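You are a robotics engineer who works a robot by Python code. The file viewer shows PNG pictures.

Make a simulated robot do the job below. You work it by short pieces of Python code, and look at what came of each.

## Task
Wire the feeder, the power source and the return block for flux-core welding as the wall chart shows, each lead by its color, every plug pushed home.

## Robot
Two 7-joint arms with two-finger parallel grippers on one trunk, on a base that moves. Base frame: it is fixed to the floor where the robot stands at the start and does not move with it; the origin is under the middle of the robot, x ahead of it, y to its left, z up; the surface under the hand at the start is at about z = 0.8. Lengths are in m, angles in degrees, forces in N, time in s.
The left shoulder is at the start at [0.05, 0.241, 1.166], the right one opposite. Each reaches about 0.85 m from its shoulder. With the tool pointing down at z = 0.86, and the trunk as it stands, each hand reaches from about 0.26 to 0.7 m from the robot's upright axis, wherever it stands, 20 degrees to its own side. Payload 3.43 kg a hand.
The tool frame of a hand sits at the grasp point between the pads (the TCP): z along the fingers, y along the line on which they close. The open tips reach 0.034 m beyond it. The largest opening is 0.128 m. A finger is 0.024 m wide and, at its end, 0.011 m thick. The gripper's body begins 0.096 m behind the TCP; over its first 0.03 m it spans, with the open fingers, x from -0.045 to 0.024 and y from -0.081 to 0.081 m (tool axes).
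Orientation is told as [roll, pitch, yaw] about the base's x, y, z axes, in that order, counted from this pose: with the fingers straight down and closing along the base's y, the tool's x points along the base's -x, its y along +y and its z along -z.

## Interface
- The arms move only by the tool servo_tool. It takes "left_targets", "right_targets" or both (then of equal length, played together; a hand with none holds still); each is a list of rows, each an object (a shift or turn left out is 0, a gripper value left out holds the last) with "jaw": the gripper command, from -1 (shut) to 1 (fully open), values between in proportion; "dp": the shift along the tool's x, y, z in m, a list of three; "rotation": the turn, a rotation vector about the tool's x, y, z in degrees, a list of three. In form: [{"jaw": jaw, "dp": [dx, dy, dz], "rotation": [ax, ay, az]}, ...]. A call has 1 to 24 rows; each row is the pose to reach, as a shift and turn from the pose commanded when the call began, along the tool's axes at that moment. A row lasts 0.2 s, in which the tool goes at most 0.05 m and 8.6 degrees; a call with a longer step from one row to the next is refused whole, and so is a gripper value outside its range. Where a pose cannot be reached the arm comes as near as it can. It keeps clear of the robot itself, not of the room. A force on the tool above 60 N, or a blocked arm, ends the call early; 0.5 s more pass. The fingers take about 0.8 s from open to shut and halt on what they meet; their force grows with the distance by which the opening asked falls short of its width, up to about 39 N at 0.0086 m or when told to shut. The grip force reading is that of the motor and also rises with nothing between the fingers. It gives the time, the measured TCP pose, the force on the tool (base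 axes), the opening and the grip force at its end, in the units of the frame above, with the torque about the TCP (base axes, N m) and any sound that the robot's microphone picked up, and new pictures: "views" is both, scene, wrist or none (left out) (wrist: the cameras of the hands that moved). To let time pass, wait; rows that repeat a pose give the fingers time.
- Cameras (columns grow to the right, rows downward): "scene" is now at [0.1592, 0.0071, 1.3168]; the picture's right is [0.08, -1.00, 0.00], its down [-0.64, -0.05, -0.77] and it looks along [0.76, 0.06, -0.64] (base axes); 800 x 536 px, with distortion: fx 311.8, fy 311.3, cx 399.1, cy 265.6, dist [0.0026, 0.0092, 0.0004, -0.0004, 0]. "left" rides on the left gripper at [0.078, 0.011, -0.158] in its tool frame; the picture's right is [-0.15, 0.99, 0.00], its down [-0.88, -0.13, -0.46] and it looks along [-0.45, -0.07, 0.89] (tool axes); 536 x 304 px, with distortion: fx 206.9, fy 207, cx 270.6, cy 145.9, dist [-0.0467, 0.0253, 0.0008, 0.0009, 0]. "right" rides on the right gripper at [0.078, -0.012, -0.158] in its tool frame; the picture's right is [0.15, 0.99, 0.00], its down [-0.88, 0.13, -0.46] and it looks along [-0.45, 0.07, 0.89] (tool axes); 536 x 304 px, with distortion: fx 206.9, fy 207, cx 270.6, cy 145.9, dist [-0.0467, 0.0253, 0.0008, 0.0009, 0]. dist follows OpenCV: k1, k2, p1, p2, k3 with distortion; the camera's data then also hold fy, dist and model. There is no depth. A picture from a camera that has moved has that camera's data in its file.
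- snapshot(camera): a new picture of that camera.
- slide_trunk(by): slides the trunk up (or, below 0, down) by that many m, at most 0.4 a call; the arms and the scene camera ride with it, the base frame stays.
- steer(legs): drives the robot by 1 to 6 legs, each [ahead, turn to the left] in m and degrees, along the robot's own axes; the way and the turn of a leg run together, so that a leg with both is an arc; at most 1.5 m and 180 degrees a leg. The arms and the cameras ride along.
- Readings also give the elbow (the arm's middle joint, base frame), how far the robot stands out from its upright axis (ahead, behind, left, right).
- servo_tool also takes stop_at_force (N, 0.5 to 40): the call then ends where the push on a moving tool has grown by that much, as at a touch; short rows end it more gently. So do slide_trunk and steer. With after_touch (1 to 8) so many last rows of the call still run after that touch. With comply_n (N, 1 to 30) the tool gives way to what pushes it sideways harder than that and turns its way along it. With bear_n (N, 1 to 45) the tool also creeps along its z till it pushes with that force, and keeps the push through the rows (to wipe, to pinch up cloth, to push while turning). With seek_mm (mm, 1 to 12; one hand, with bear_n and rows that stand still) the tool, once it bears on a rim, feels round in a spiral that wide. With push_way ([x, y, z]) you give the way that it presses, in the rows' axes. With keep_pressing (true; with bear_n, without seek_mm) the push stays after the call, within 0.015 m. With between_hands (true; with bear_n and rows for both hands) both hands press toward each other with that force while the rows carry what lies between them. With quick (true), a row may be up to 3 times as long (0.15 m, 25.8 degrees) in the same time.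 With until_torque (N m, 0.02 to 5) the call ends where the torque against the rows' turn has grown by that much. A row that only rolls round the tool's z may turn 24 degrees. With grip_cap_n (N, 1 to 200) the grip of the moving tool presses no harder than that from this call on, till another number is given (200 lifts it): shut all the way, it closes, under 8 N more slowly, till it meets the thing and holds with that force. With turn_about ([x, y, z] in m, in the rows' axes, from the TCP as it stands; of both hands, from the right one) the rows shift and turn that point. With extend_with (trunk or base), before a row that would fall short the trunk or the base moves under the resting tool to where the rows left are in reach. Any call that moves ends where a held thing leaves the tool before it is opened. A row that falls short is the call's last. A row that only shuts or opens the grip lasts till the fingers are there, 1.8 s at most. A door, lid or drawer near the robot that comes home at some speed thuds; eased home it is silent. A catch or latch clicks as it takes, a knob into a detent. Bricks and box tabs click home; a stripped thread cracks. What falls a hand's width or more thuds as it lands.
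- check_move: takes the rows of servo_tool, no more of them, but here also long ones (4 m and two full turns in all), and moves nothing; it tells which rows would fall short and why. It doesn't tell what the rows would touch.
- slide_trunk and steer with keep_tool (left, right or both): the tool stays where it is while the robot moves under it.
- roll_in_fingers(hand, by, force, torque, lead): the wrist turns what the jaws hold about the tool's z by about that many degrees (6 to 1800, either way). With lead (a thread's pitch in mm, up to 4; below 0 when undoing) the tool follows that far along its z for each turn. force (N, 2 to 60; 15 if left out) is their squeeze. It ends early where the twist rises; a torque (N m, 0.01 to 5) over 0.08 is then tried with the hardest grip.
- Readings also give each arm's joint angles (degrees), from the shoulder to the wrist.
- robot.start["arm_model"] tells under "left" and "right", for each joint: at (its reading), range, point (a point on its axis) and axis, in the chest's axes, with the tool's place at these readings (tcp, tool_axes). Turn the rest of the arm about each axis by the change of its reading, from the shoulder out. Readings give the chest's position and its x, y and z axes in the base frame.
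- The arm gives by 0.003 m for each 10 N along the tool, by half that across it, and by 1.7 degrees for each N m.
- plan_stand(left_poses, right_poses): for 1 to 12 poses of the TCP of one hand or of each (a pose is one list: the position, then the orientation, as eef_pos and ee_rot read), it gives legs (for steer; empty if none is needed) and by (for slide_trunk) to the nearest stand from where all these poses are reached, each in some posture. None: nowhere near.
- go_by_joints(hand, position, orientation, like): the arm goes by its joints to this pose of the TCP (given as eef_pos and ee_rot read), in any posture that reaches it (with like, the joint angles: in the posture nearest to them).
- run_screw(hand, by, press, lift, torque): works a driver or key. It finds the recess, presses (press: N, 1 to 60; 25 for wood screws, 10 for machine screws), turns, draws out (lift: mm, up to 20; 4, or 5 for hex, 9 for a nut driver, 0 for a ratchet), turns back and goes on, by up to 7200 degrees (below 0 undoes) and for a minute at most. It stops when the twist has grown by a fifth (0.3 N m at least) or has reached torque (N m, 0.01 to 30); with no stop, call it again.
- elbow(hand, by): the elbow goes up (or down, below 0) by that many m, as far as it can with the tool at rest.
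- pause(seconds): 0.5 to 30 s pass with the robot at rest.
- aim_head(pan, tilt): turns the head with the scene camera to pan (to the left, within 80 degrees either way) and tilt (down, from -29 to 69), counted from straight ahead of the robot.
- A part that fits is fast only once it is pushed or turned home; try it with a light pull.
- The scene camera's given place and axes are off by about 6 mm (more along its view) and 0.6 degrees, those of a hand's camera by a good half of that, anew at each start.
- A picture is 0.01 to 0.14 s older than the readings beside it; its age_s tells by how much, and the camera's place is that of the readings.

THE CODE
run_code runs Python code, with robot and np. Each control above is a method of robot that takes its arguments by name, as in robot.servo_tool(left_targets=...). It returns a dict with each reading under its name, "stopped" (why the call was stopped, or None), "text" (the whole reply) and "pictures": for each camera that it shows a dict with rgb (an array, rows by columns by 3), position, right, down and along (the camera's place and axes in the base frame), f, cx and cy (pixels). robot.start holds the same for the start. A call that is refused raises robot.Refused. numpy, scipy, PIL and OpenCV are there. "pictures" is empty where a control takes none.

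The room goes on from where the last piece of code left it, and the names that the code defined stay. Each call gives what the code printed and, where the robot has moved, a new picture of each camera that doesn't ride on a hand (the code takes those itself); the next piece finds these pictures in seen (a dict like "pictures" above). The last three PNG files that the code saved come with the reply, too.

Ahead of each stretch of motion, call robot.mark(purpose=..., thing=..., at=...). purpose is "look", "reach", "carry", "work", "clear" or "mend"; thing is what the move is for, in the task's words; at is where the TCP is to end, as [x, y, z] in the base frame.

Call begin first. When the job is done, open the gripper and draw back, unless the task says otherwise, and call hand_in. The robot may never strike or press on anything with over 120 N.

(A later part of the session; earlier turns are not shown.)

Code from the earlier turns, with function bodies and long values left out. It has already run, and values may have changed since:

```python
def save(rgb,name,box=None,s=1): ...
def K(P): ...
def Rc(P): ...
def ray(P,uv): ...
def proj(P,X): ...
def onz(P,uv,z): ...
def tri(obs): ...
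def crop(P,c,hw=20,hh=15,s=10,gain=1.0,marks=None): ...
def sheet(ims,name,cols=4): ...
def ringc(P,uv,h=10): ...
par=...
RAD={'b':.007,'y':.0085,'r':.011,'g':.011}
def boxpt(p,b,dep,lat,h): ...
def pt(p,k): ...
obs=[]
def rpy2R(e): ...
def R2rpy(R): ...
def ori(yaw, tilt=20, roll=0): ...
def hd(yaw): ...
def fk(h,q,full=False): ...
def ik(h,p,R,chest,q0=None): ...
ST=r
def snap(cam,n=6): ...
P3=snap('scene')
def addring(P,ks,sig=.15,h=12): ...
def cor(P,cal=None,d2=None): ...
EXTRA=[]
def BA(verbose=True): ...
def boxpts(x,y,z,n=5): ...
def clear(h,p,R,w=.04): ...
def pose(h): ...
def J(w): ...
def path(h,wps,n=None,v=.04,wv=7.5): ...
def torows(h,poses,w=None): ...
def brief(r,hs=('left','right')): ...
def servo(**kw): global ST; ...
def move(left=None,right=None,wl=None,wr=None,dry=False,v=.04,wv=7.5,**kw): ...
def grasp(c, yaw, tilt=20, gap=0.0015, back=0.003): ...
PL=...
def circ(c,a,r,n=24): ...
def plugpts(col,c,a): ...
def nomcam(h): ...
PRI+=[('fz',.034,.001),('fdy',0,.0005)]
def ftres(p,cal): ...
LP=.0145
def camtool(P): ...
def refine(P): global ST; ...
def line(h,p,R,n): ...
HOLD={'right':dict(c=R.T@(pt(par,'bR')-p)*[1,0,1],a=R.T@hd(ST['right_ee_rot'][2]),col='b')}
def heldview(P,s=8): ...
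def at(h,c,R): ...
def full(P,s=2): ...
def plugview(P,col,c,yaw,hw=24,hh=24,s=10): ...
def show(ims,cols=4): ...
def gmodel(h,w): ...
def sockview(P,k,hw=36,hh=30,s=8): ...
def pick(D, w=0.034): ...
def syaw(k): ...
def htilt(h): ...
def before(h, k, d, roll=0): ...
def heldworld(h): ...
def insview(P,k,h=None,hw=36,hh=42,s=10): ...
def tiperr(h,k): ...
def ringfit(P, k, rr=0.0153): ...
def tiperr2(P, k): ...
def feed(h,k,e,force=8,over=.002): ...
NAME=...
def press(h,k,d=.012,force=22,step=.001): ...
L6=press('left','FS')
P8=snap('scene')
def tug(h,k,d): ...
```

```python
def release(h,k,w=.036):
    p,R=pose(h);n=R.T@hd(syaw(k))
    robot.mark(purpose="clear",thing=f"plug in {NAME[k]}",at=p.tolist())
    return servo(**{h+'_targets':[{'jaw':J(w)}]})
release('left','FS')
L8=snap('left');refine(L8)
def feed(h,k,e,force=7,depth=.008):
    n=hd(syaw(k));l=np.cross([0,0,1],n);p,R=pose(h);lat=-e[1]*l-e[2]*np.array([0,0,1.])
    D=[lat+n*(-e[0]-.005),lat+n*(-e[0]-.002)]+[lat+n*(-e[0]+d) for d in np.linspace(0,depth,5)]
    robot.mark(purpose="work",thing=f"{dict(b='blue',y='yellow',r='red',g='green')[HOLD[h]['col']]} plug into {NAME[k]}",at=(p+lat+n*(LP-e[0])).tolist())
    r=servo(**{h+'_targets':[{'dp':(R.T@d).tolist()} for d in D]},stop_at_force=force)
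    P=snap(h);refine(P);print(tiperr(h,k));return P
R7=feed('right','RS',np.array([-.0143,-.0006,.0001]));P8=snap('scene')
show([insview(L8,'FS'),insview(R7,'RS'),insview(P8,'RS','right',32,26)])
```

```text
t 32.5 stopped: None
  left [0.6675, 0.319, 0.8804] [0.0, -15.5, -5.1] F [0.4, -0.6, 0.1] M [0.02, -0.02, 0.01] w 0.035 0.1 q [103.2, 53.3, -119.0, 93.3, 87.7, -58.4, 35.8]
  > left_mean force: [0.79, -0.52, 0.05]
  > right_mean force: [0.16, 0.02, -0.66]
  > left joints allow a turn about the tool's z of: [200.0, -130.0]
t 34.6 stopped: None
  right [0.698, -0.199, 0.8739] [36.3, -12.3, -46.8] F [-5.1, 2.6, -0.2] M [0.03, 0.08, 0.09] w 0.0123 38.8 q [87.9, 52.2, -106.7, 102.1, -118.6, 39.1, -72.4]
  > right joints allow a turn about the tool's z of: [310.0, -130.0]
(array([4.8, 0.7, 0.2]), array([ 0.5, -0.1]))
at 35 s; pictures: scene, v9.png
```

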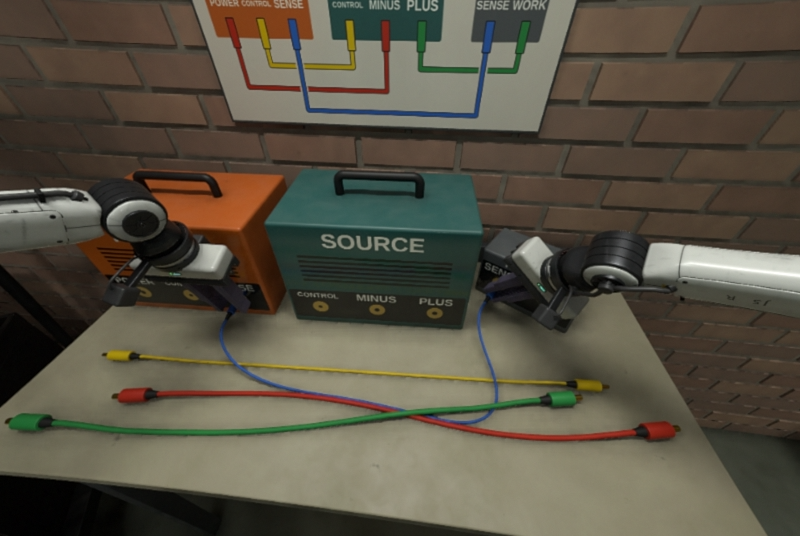

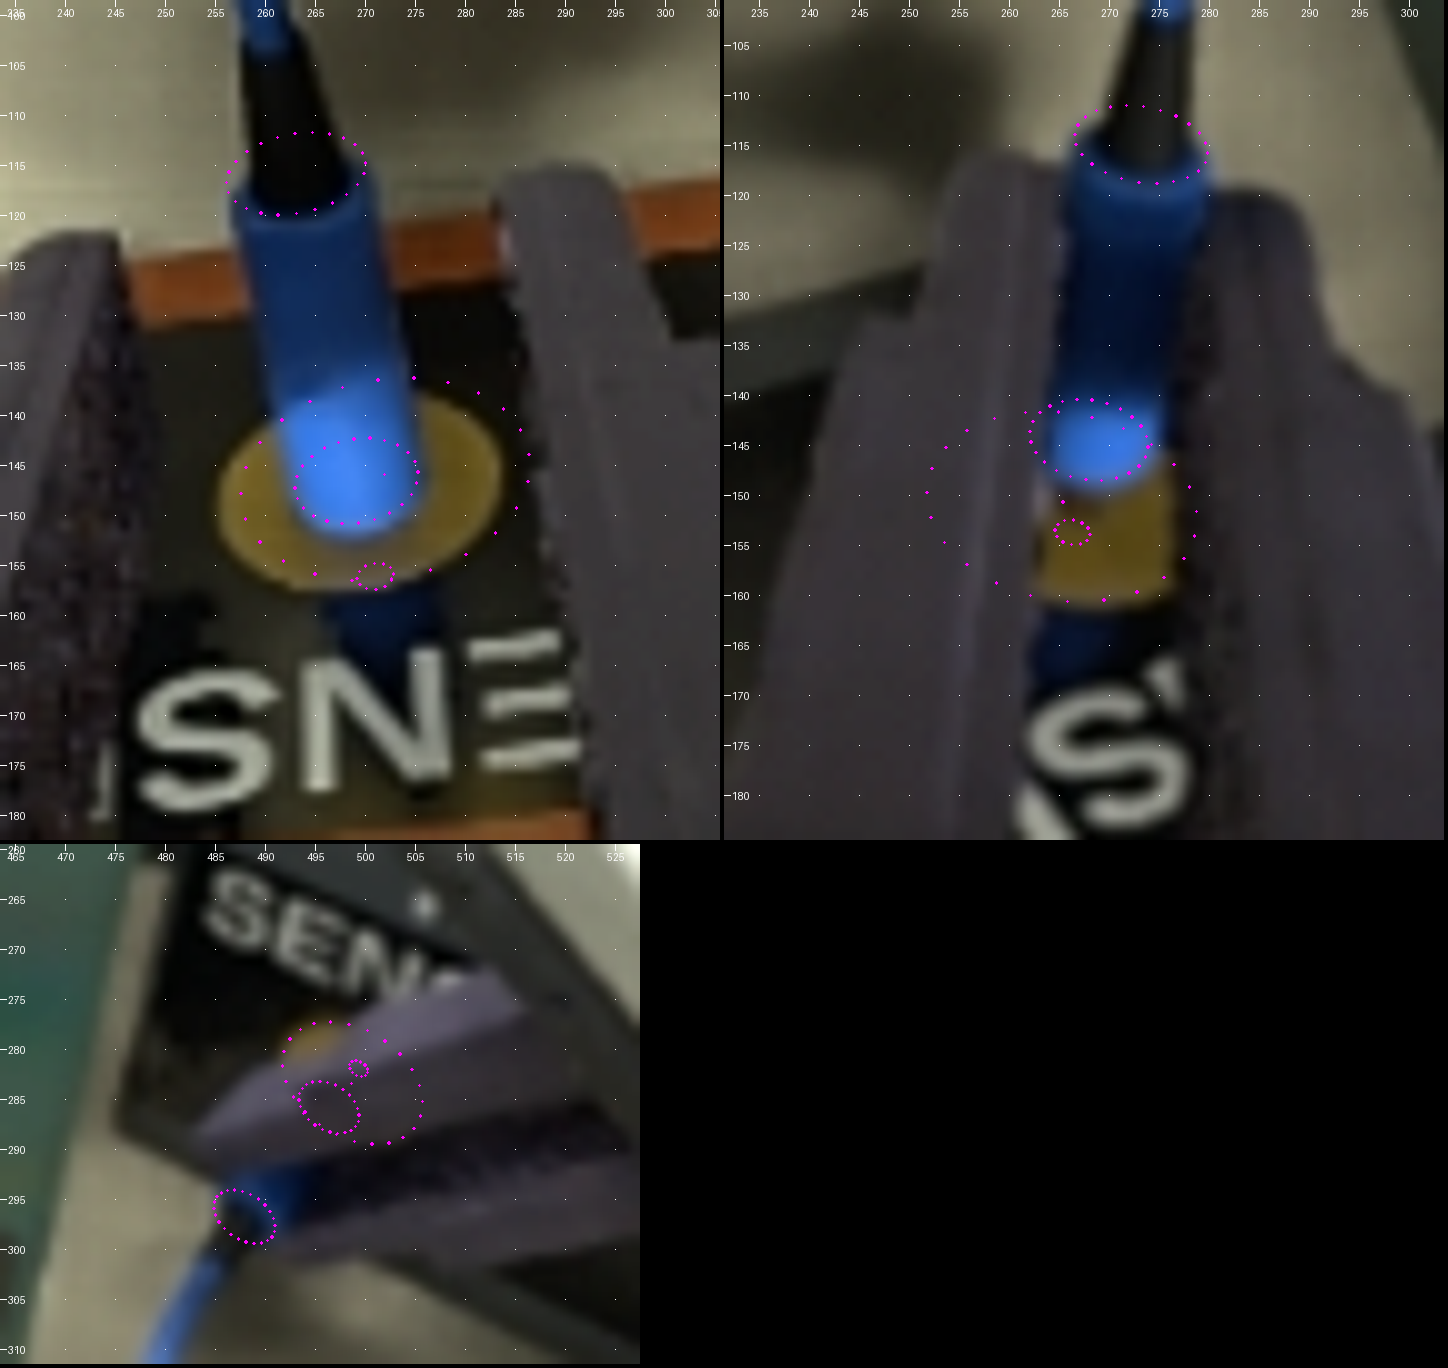

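```python
R8=press('right','RS',.012);P9=snap('scene')
show([insview(R8,'RS'),crop(P3,(540,280),80,60,4,1.5),crop(P9,(540,280),80,60,4,1.5)])
```

```text
t 37.2 stopped: None
  right [0.703, -0.2021, 0.874] [36.2, -11.8, -46.4] F [-13.4, 7.5, 2.6] M [0.1, 0.21, 0.12] w 0.0123 39.3 q [88.0, 52.1, -106.7, 100.3, -115.7, 38.3, -75.4]
  > right joints allow a turn about the tool's z of: [310.0, -120.0]
(array([10.8,  0.7, -0.6]), array([ 0.8, -0.6]))
at 37 s; pictures: scene, v10.png
```

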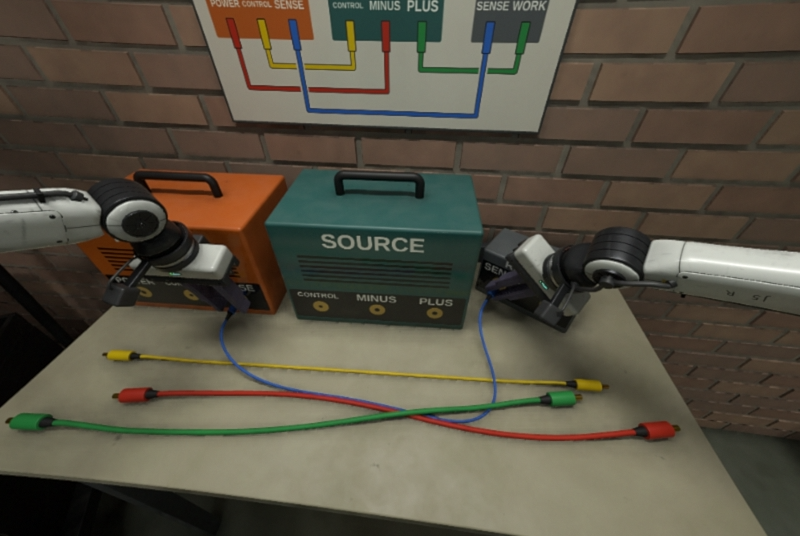

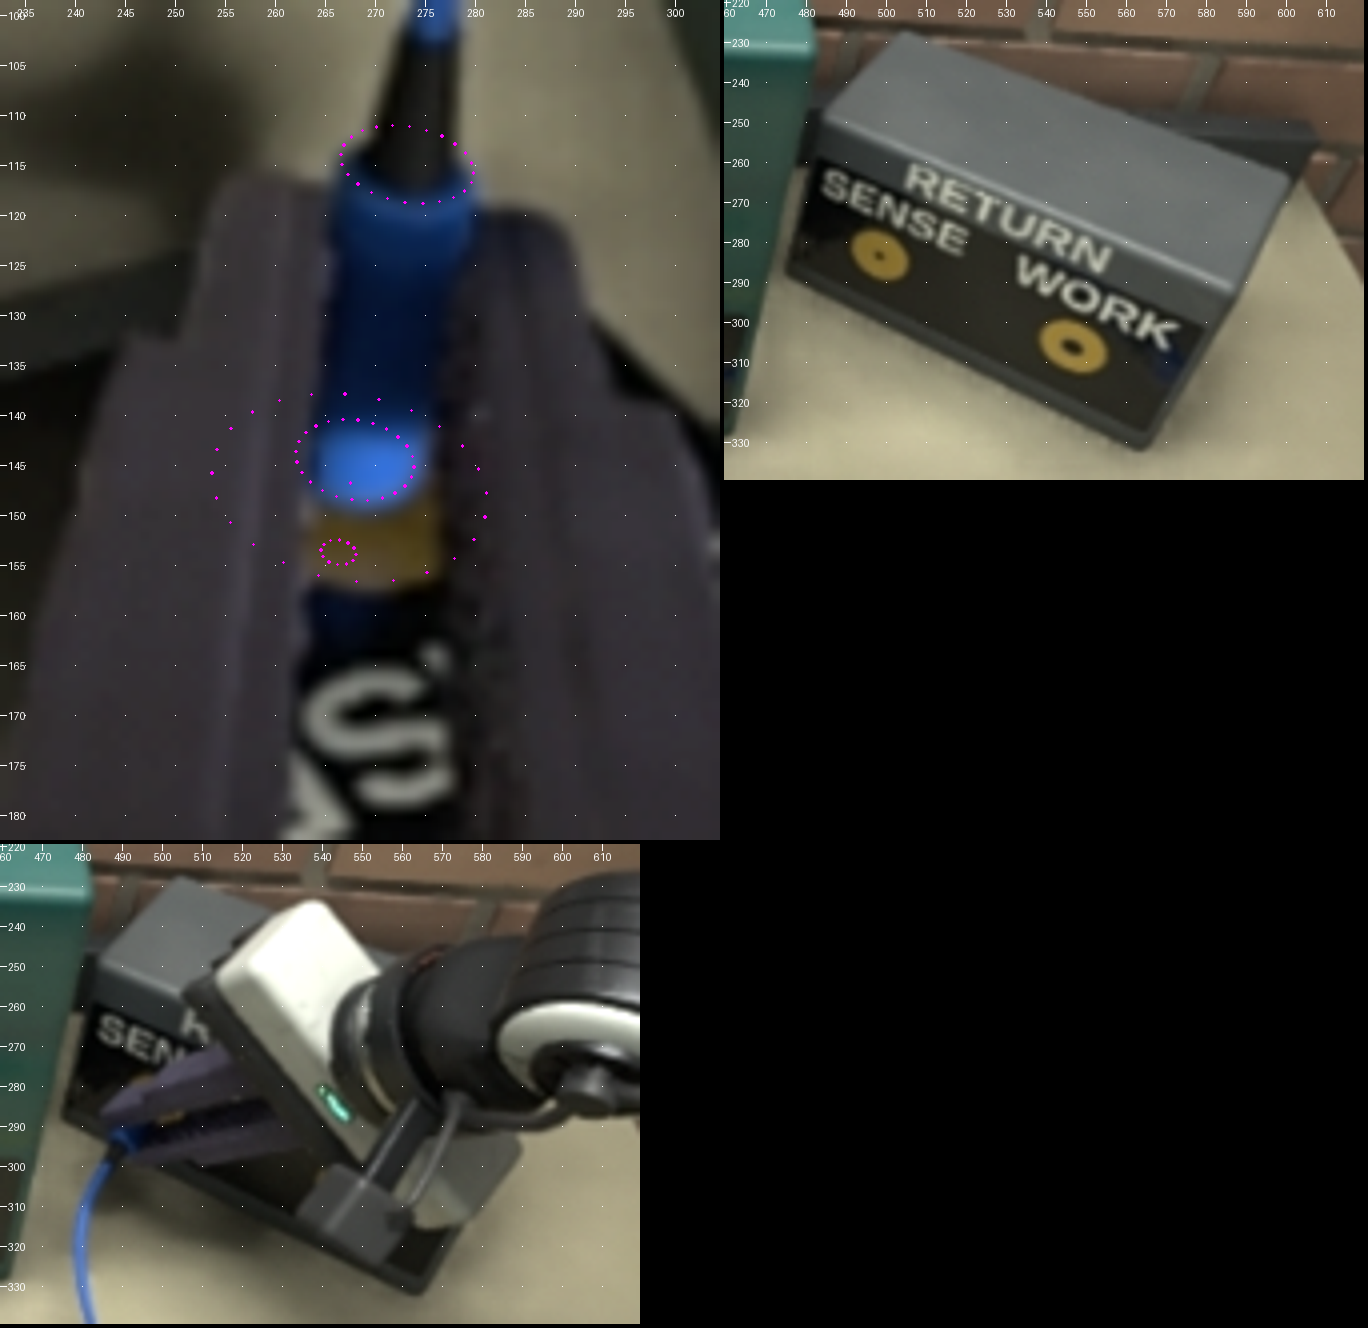

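```python
R8=press('right','RS',.005,force=14)
show([insview(R8,'RS')])
```

```text
t 38.6 stopped: None
  right [0.7065, -0.2044, 0.8748] [36.2, -11.7, -46.5] F [-16.7, 8.1, 2.4] M [0.12, 0.2, 0.11] w 0.0123 38.8 q [88.0, 51.9, -106.6, 99.3, -114.4, 37.9, -76.9]
  > right joints allow a turn about the tool's z of: [310.0, -120.0]
  > heard: snap
(array([15.4,  0.9, -0.6]), array([ 0.8, -0.7]))
at 39 s; pictures: scene, v11.png
```

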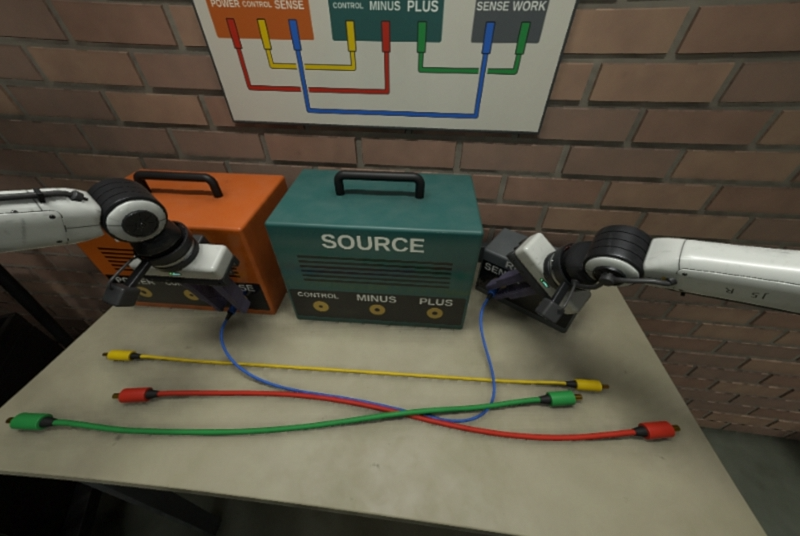

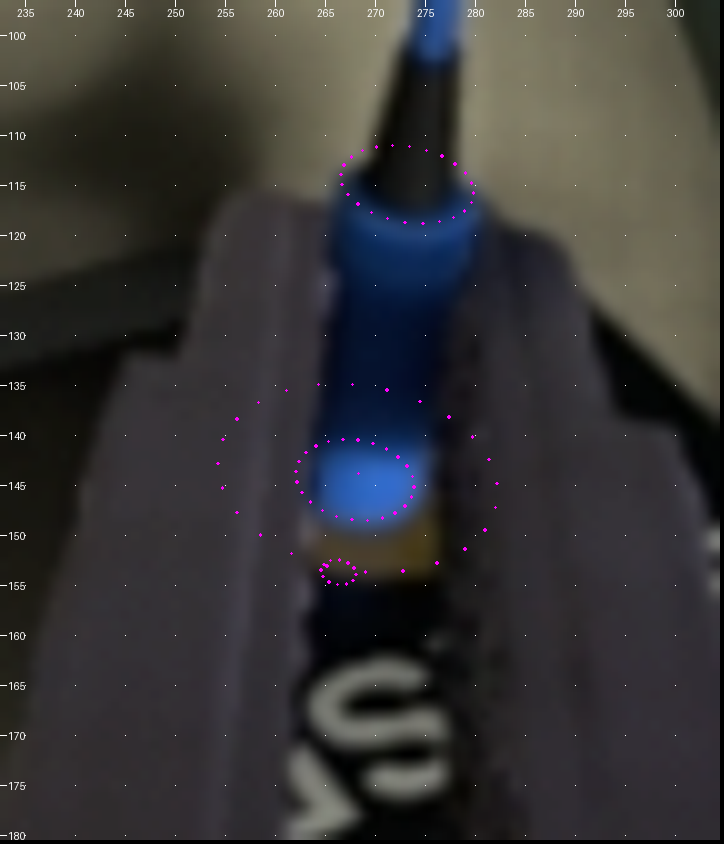

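```python
def axial(h,k,mean=False): return float(np.array(ST[h+('_mean force' if mean else '_ft_force')])@hd(syaw(k)))
R9=tug('right','RS',.0104);f=axial('right','RS',True);print('pull',f)
if f>2: release('right','RS',.034)
R9=snap('right');refine(R9);P10=snap('scene')
show([insview(R9,'RS',s=8),crop(P10,(490,390),140,55,6,1.4)])
```

```text
t 39.7 stopped: None
  right [0.7063, -0.2039, 0.8744] [36.4, -12.5, -47.0] F [-1.5, 1.7, -0.8] M [0.05, 0.04, 0.07] w 0.0123 38.8 q [87.8, 52.0, -106.4, 100.3, -117.0, 38.6, -74.6]
  > left_mean force: [0.05, 0.11, -0.34]
  > right_mean force: [-1.92, 1.74, -0.11]
  > right joints allow a turn about the tool's z of: [310.0, -120.0]
(array([14.7,  0.9,  0.1]), array([0.3, 0. ]))
pull -2.5852286535437417
at 40 s; pictures: scene, v12.png
```

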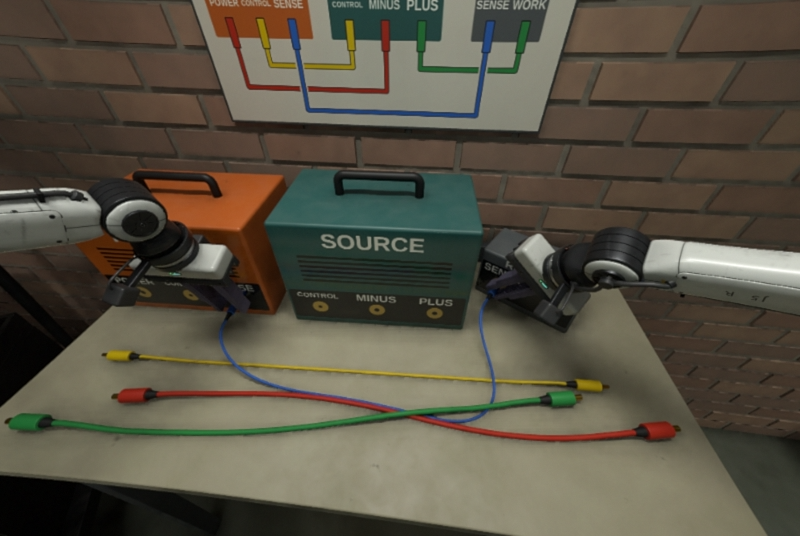

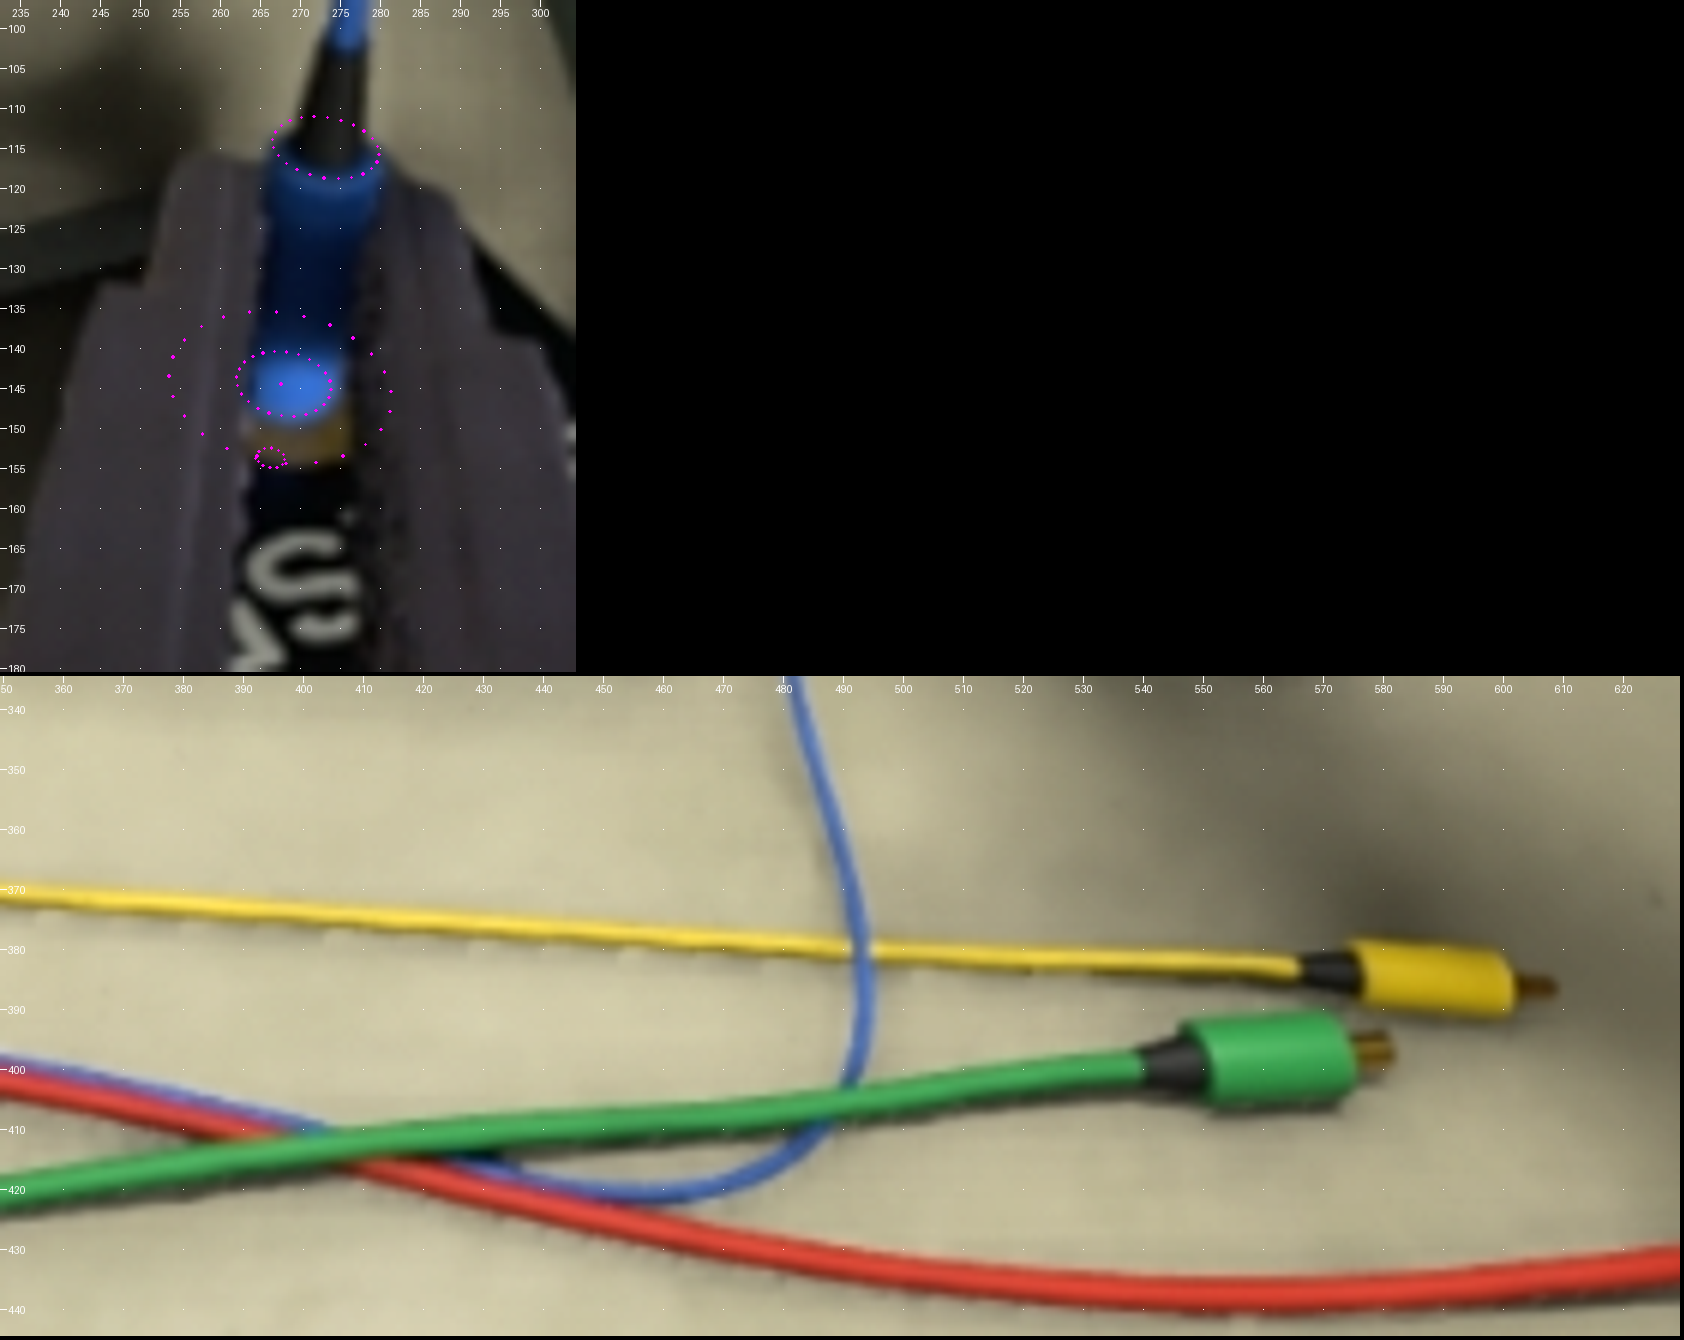

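```python
R9=tug('right','RS',.004);f=axial('right','RS',True);print('pull',f)
if f>2: release('right','RS',.034)
R9=snap('right');refine(R9);P10=snap('scene')
gR=onz(cor(P10),(562.3,398.5),.8105);print(gR)
show([insview(R9,'RS',s=8),plugview(P10,'y',pt(par,'yL'),86,28,16),plugview(P10,'y',pt(par,'yR'),-94,28,16),plugview(P10,'g',gR,-87,28,16),plugview(P10,'r',pt(par,'rL'),92,28,16)])
def back(h,d=.035): p,R=pose(h);return (p-R[:,2]*d,R)
gl=grasp(pt(par,'yL'),86,18,back=.002);gr=grasp(pt(par,'yR'),-94,18,back=.001)
WL=[back('left'),(np.array([.61,.40,.93]),ori(35,17)),(gl[0]+[0,0,.04],gl[1])]
WR=[back('right',.03),(np.array([.625,-.25,.925]),ori(-58,16,22)),(gr[0]+[0,0,.04],gr[1])]
PP=move(left=WL,right=WR,wl=.036,wr=.034,dry=True)
print([clear('right',*a,.034) for a in PP['right'][:8]])
```

```text
t 40.8 stopped: None
  right [0.7056, -0.2043, 0.8731] [36.5, -12.9, -47.3] F [5.7, -1.6, -1.7] M [0.01, -0.05, 0.05] w 0.0123 38.8 q [87.5, 52.0, -106.2, 100.8, -118.8, 39.0, -73.0]
  > left_mean force: [0.3, 0.02, -0.03]
  > right_mean force: [5.02, -1.62, -1.19]
  > right joints allow a turn about the tool's z of: [310.0, -120.0]
(array([15.3,  0.3, -0.3]), array([0.1, 0.5]))
pull 4.943172914071716
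t 42.0 stopped: None
  right [0.7058, -0.2042, 0.8734] [36.5, -12.6, -47.3] F [-0.3, 0.2, 0.2] M [-0.01, 0.0, -0.01] w 0.0345 0.1 q [87.5, 51.9, -106.2, 100.6, -118.3, 38.9, -73.3]
  > left_mean force: [0.36, 0.09, -0.06]
  > right_mean force: [-0.05, 0.05, -0.71]
  > right joints allow a turn about the tool's z of: [310.0, -120.0]
[ 0.51519251 -0.2676873   0.8105    ]
left rows 15 min clearance (np.float64(0.016), 'fingF') at row 0
right rows 15 min clearance (np.float64(0.0136), 'fingR') at row 0
every row is in reach
[(np.float64(0.0136), 'fingR'), (np.float64(0.02), 'fingR'), (np.float64(0.0236), 'fingR'), (np.float64(0.0271), 'fingR'), (np.float64(0.0304), 'fingR'), (np.float64(0.0333), 'fingR'), (np.float64(0.0362), 'fingR'), (np.float64(0.0392), 'fingR')]
at 42 s; pictures: scene, v13.png
```

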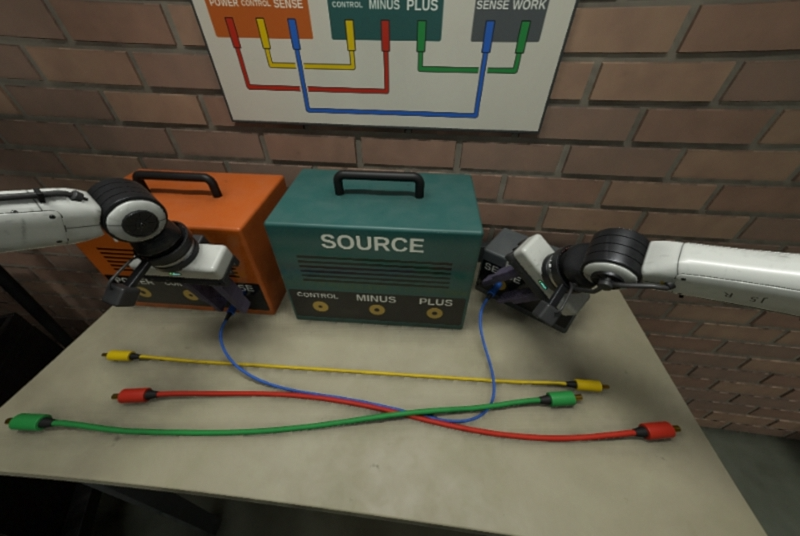

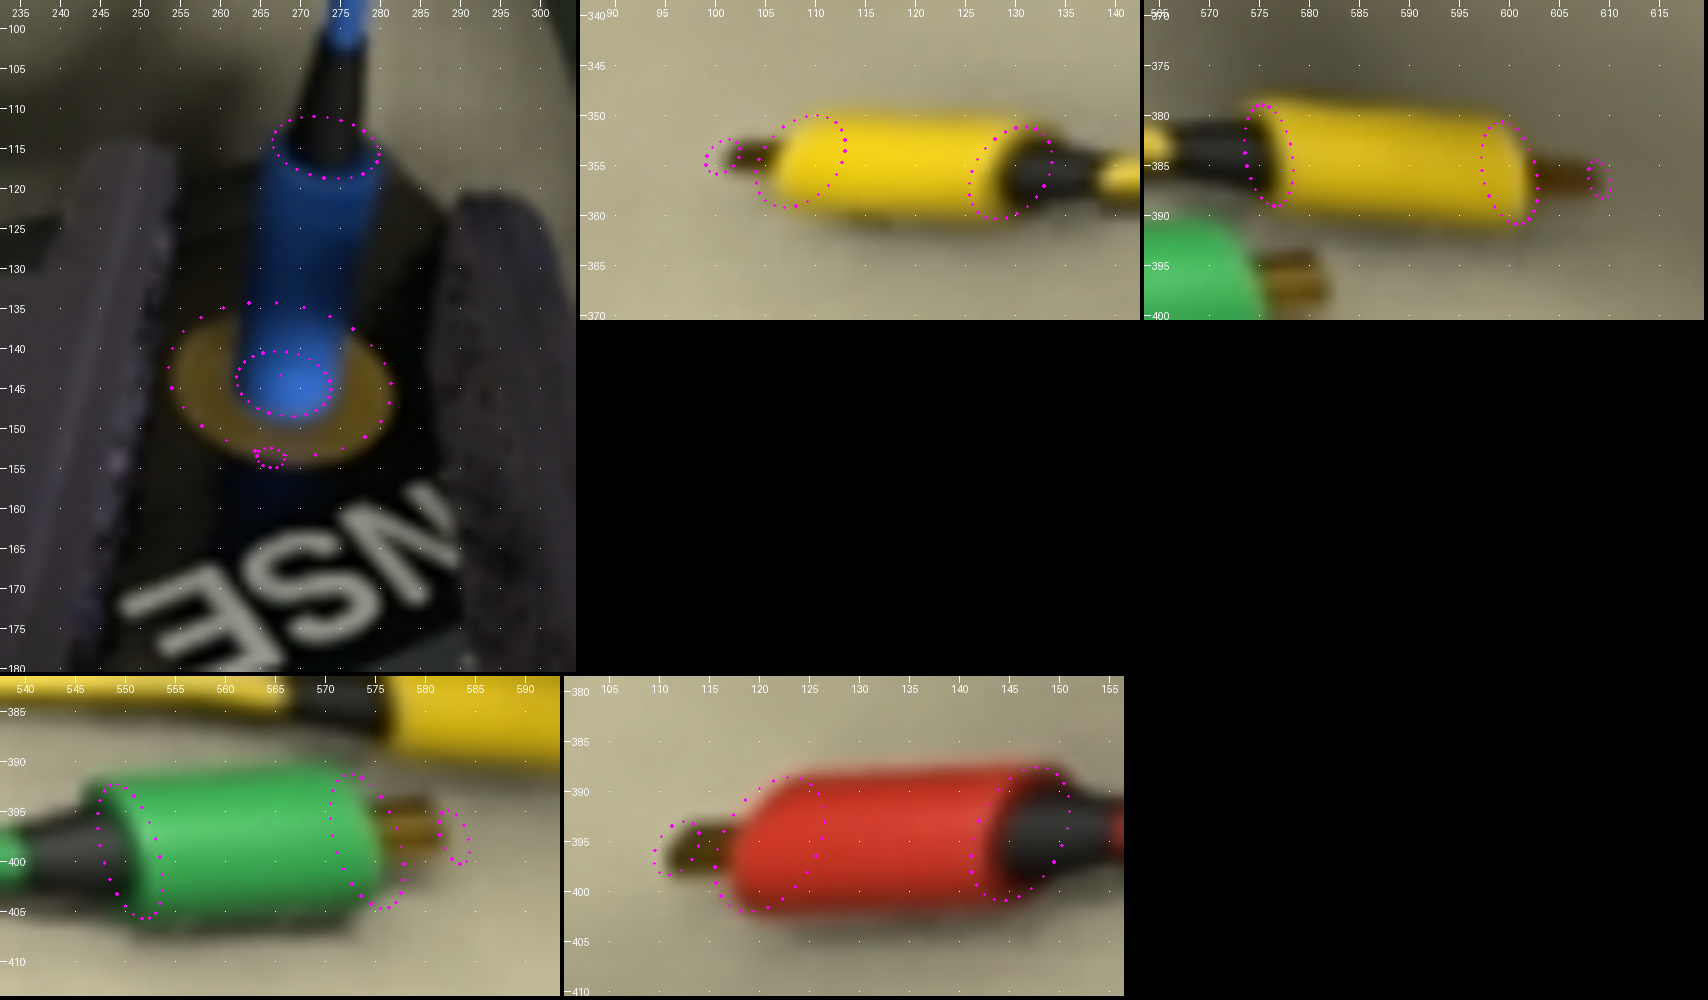

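```python
robot.mark(purpose="reach",thing="yellow lead, both plugs",at=gl[0].tolist())
r=move(left=WL,right=WR,wl=.036,wr=.034)
L9=snap('left');refine(L9);R10=snap('right');refine(R10)
show([plugview(L9,'y',pt(par,'yL'),86,36,30),plugview(R10,'y',pt(par,'yR'),-94,46,34)]);show([full(L9),full(R10)])
```

```text
left rows 15 min clearance (np.float64(0.016), 'fingF') at row 0
right rows 15 min clearance (np.float64(0.0136), 'fingR') at row 0
t 45.5 stopped: None
  left [0.5911, 0.4949, 0.8765] [0.4, -18.0, 85.9] F [0.6, -0.7, 0.1] M [-0.03, 0.01, 0.02] w 0.035 0.1 q [105.9, 63.7, -123.4, 89.4, 80.3, -78.0, 113.0]
  right [0.5358, -0.3088, 0.8789] [0.1, -17.9, -93.9] F [-0.7, -0.2, -0.4] M [0.01, -0.02, -0.05] w 0.0345 0.1 q [95.1, 52.6, -108.0, 111.5, -100.4, 91.8, -26.4]
  > left joints allow a turn about the tool's z of: [280.0, -60.0]
  > right joints allow a turn about the tool's z of: [200.0, -140.0]
at 45 s; pictures: scene, v14.png, v15.png
```

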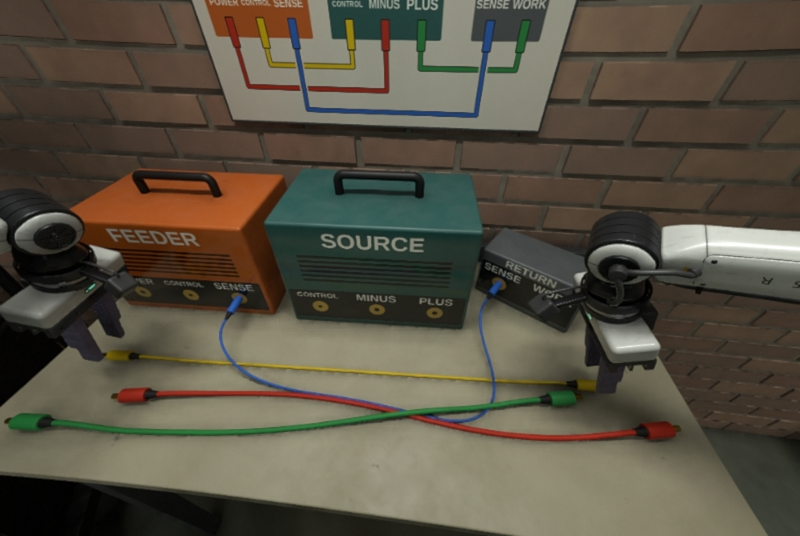

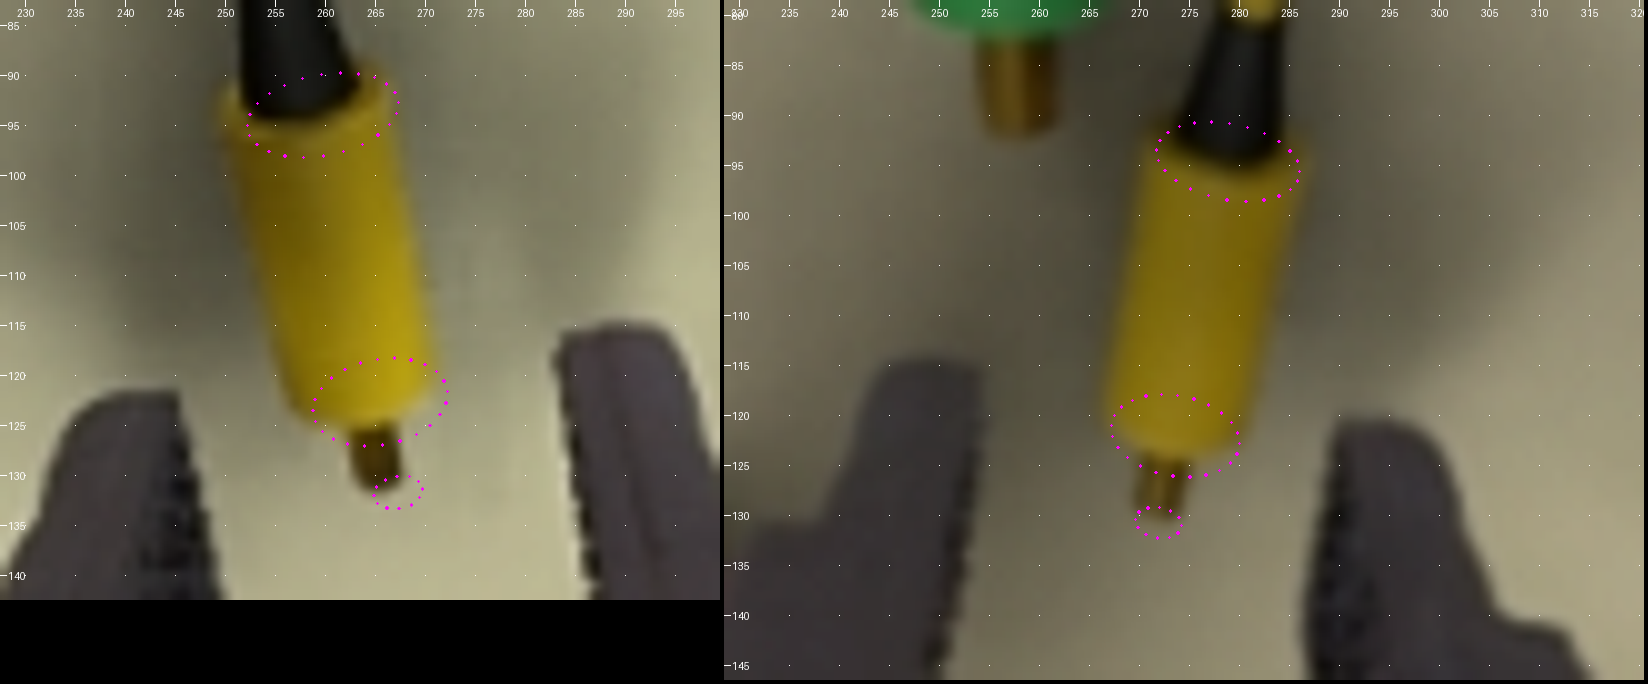

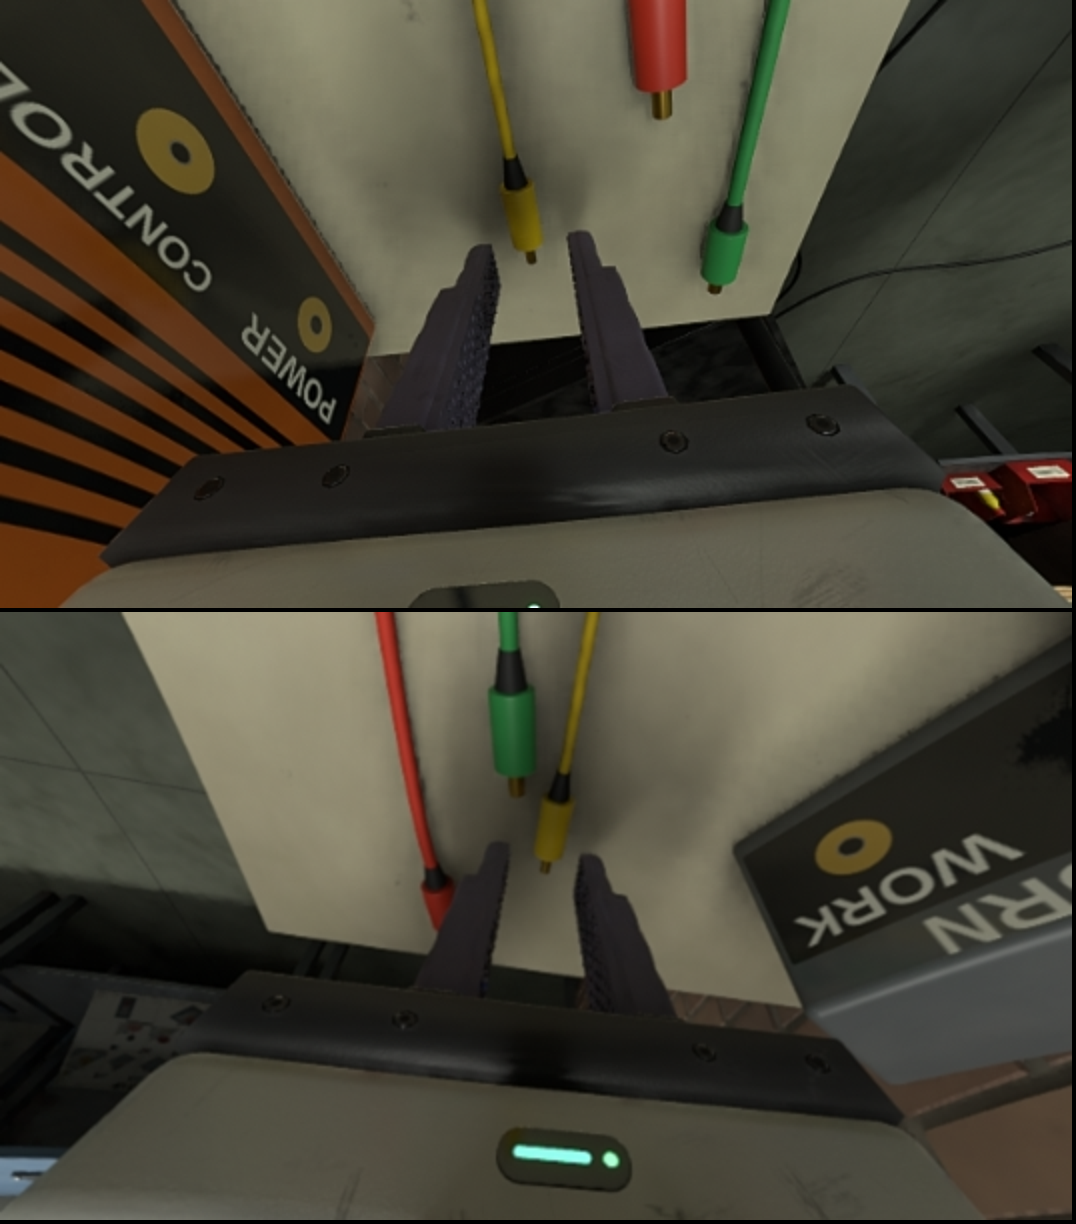

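```python
RAD['y']=PL['y']['r']=.0086
ul=proj(cor(L9),pt(par,'yL'))+[-1.8,-2.4];ur=proj(cor(R10),pt(par,'yR'))+[-.2,-2.2]
for k in('FC','FP'): obs.append((L9,k,ringfit(L9,k,.015),.3))
obs.append((R10,'RW',ringfit(R10,'RW',.015),.3));obs.append((L9,'yL',ul,.7));obs.append((R10,'yR',ur,.7))
PRI+=[('Fs',.1,.0003),('Ss',.11,.0003),('Rs',.1,.0003)];EXTRA.append(lambda p,c:[(p['Fz']-p['Sz'])/.0002,(p['Rz']-p['Sz'])/.0002])
BA()
cl=onz(cor(L9),ul,par['zt']+.0086);cr=onz(cor(R10),ur,par['zt']+.0086);print(cl,cr)
def pick(D,w=.034,back=.002):
    G={h:grasp(c,yw,t,gap=.0003,back=back) for h,(col,c,yw,t) in D.items()}
    r=servo(**{h+'_targets':torows(h,line(h,*G[h],3),w) for h in D},stop_at_force=3)
    for h in D: assert abs(pose(h)[0][2]-G[h][0][2])<.0027,'stopped high'
    r=servo(**{h+'_targets':[{'jaw':-1}] for h in D})
    ims=[]
    for h,(col,c,yw,t) in D.items():
        P=snap(h);refine(P);p,R=pose(h);HOLD[h]=dict(c=R.T@(c-p)*[1,0,1],a=R.T@hd(ST[h+'_ee_rot'][2]),col=col,P=P);print(h,HOLD[h]['c'],HOLD[h]['a']);ims.append(heldview(P))
    show(ims)
pick({'left':('y',cl,86,18),'right':('y',cr,-94,18)},back=.0012)
```

```text
FC 48 [-0.96  0.61 15.05]; FP 48 [-1.55  0.66 15.04]; RW 48 [ 1.1  -0.81 15.32]; rms 0.48 max 1.98
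zt=0.8005(0.6) Fx=0.7085(0.6) Fy=0.4160(0.5) Fa=-0.0858(1.8) Fw=0.3171(1.3) Fd=0.2009(3.0) Fh=0.2160(0.8) Fs=0.1003(0.2) Fz=0.0485(0.5) Sx=0.6708(0.4) Sy=0.0413(0.4) Sa=-0.0746(1.7) Sw=0.3363(1.1) Sd=0.1979(4.2) Sh=0.2371(1.0) Ss=0.1101(0.1) Sz=0.0485(0.5) Rx=0.7101(0.6) Ry=-0.2490(0.5) Ra=-0.6691(3.2) Rw=0.1961(1.0) Rd=0.0967(2.3) Rh=0.1167(1.1) Rs=0.1000(0.2) Rz=0.0485(0.5)
scene [4.1 2.2 5.1] [ 0.24 -0.04 -0.  ]
left [ 3.8 -3.1  3.2] [-0.48  0.1  -0.  ]
right [ 0.8  0.5 -5.6] [-0.14 -0.29 -0.04]
[0.59578581 0.50194899 0.80911411] [ 0.53922991 -0.31887519  0.80911411]
t 47.6 stopped: None
  left [0.5946, 0.4934, 0.8366] [-0.1, -18.1, 86.6] F [-0.3, -0.7, 0.3] M [0.01, -0.01, 0.0] w 0.035 0.1 q [100.1, 61.5, -123.5, 86.9, 78.7, -72.6, 115.3]
  right [0.5404, -0.3097, 0.8373] [-0.4, -18.0, -93.7] F [-0.8, -0.5, 1.1] M [0.0, -0.02, 0.0] w 0.0345 0.1 q [90.1, 50.4, -109.7, 107.8, -104.0, 87.5, -26.4]
  > left joints allow a turn about the tool's z of: [280.0, -50.0]
  > right joints allow a turn about the tool's z of: [200.0, -140.0]
t 48.5 stopped: None
  left [0.5946, 0.4934, 0.8365] [-0.1, -18.1, 86.0] F [-0.5, 0.4, 0.6] M [-0.04, 0.0, -0.01] w 0.0164 38.9 q [100.1, 61.7, -123.5, 87.1, 78.5, -72.5, 114.9]
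  right [0.5404, -0.3097, 0.8372] [-0.4, -17.9, -94.2] F [-0.4, -0.1, 0.0] M [-0.02, 0.01, 0.01] w 0.0167 38.4 q [90.1, 50.4, -109.6, 107.6, -103.9, 87.6, -26.0]
  > left_mean force: [0.07, -0.05, -0.47]
  > right_mean force: [-0.29, 0.08, 0.25]
  > left joints allow a turn about the tool's z of: [280.0, -50.0]
  > right joints allow a turn about the tool's z of: [200.0, -140.0]
left [1.14100178e-05 0.00000000e+00 2.90181322e-02] [-9.50515732e-01  4.33785987e-04  3.10676127e-01]
right [-0.00084455 -0.          0.02932943] [-0.95148706  0.00236286  0.3076797 ]
at 48 s; pictures: scene, v16.png
```

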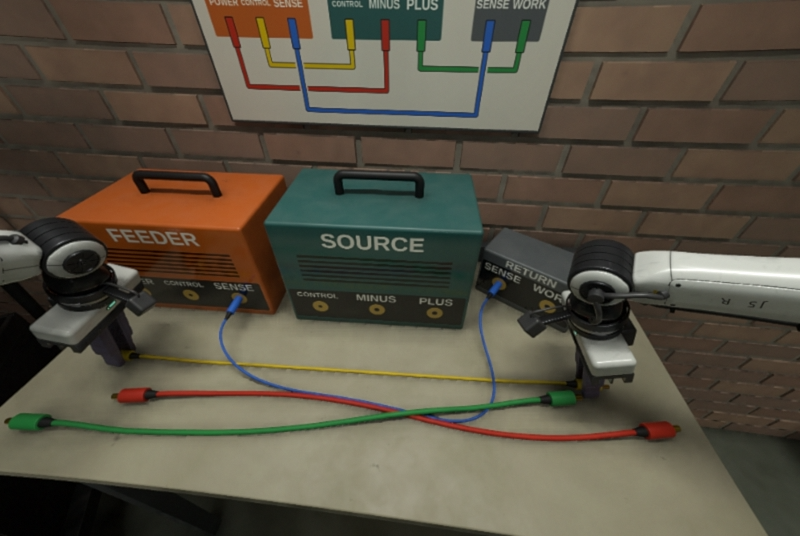

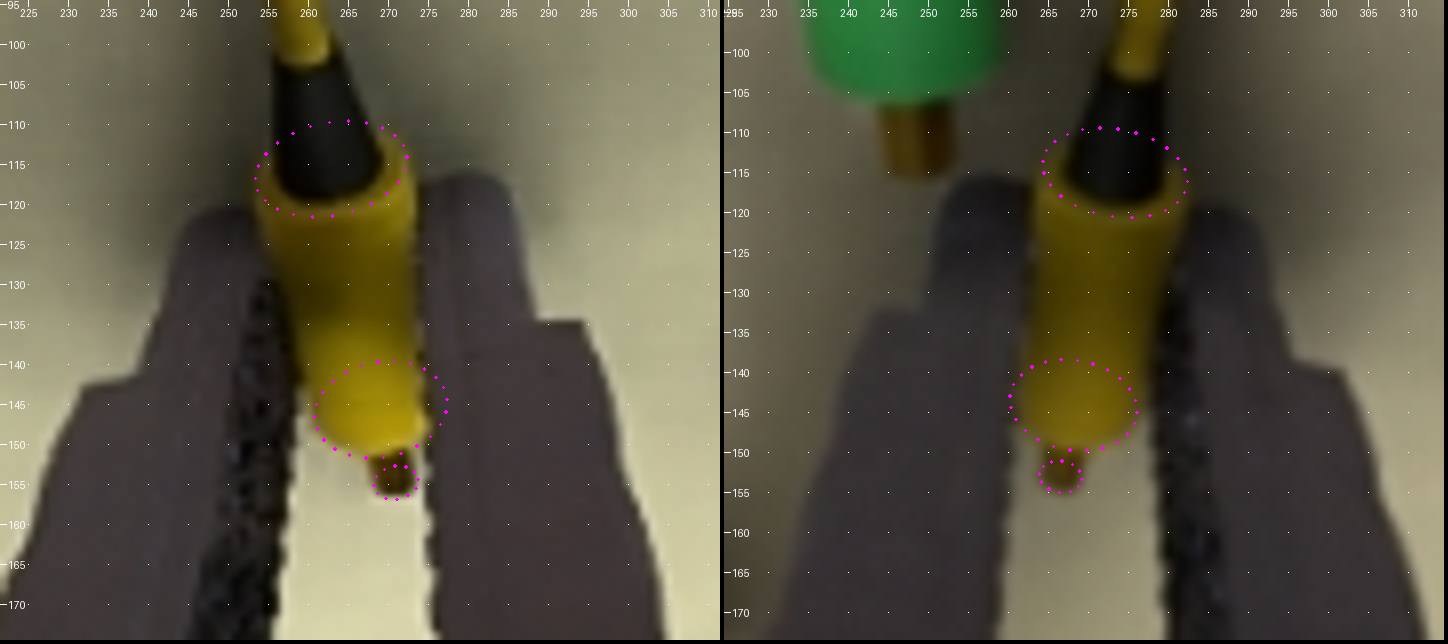

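```python
WL=[at('left',(.60,.48,.85),ori(68,18)),at('left',(.63,.43,.857),ori(15,18)),before('left','FC',.012)]
WR=[at('right',(.537,-.305,.87),ori(-94,18)),at('right',(.43,-.235,1.02),ori(-95,18))]
PP=move(left=WL,right=WR,dry=True,v=.035)
def bootend(h,pR): p,R=pR;H=HOLD[h];return p+R@(H['c']-H['a']*.036)
def span(PP): print('span',round(float(np.linalg.norm(bootend('left',pose('left'))-bootend('right',pose('right')))),3),[round(float(np.linalg.norm(bootend('left',a)-bootend('right',b))),3) for a,b in zip(PP['left'],PP['right'])])
span(PP)
robot.mark(purpose="carry",thing="yellow lead to the feeder's CONTROL socket",at=WL[-1][0].tolist())
r=move(left=WL,right=WR,v=.035)
L10=snap('left');refine(L10);P11=snap('scene')
for k in('FP','SC'): obs.append((L10,k,ringfit(L10,k,.015),.25))
BA(False);print(tiperr('left','FC'),tiperr2(L10,'FC')*1000)
show([insview(L10,'FC'),full(L10),insview(P11,'FC','left',32,26)])
```

```text
left rows 14 min clearance (np.float64(0.034), 'fingF') at row 13
right rows 14 min clearance (np.float64(0.0545), 'bodyR') at row 0
every row is in reach
span 0.751 [0.744, 0.732, 0.721, 0.71, 0.7, 0.69, 0.682, 0.675, 0.67, 0.667, 0.665, 0.666, 0.671, 0.673]
left rows 14 min clearance (np.float64(0.034), 'fingF') at row 13
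right rows 14 min clearance (np.float64(0.0545), 'bodyR') at row 0
t 51.7 stopped: None
  left [0.6535, 0.4214, 0.8778] [0.0, -18.2, -4.6] F [0.1, 0.5, -0.4] M [-0.08, 0.0, 0.03] w 0.0165 39.6 q [102.9, 66.3, -118.7, 90.9, 88.5, -55.8, 20.7]
  right [0.4314, -0.223, 1.0459] [0.1, -18.1, -94.7] F [-0.7, 0.2, -0.7] M [-0.01, 0.01, 0.01] w 0.0167 39.5 q [120.7, 44.6, -100.2, 128.3, -67.2, 104.1, -4.4]
  > left joints allow a turn about the tool's z of: [190.0, -150.0]
  > right joints allow a turn about the tool's z of: [200.0, -170.0]
FP 48 [ 0.17 -1.05 15.15]; SC 48 [-0.9  -1.38 15.15]; (array([-11.1,   0.9,   0.9]), array([0.3, 0.1])) [-10.8594353    0.96881606   0.83754929]
at 52 s; pictures: scene, v17.png
```

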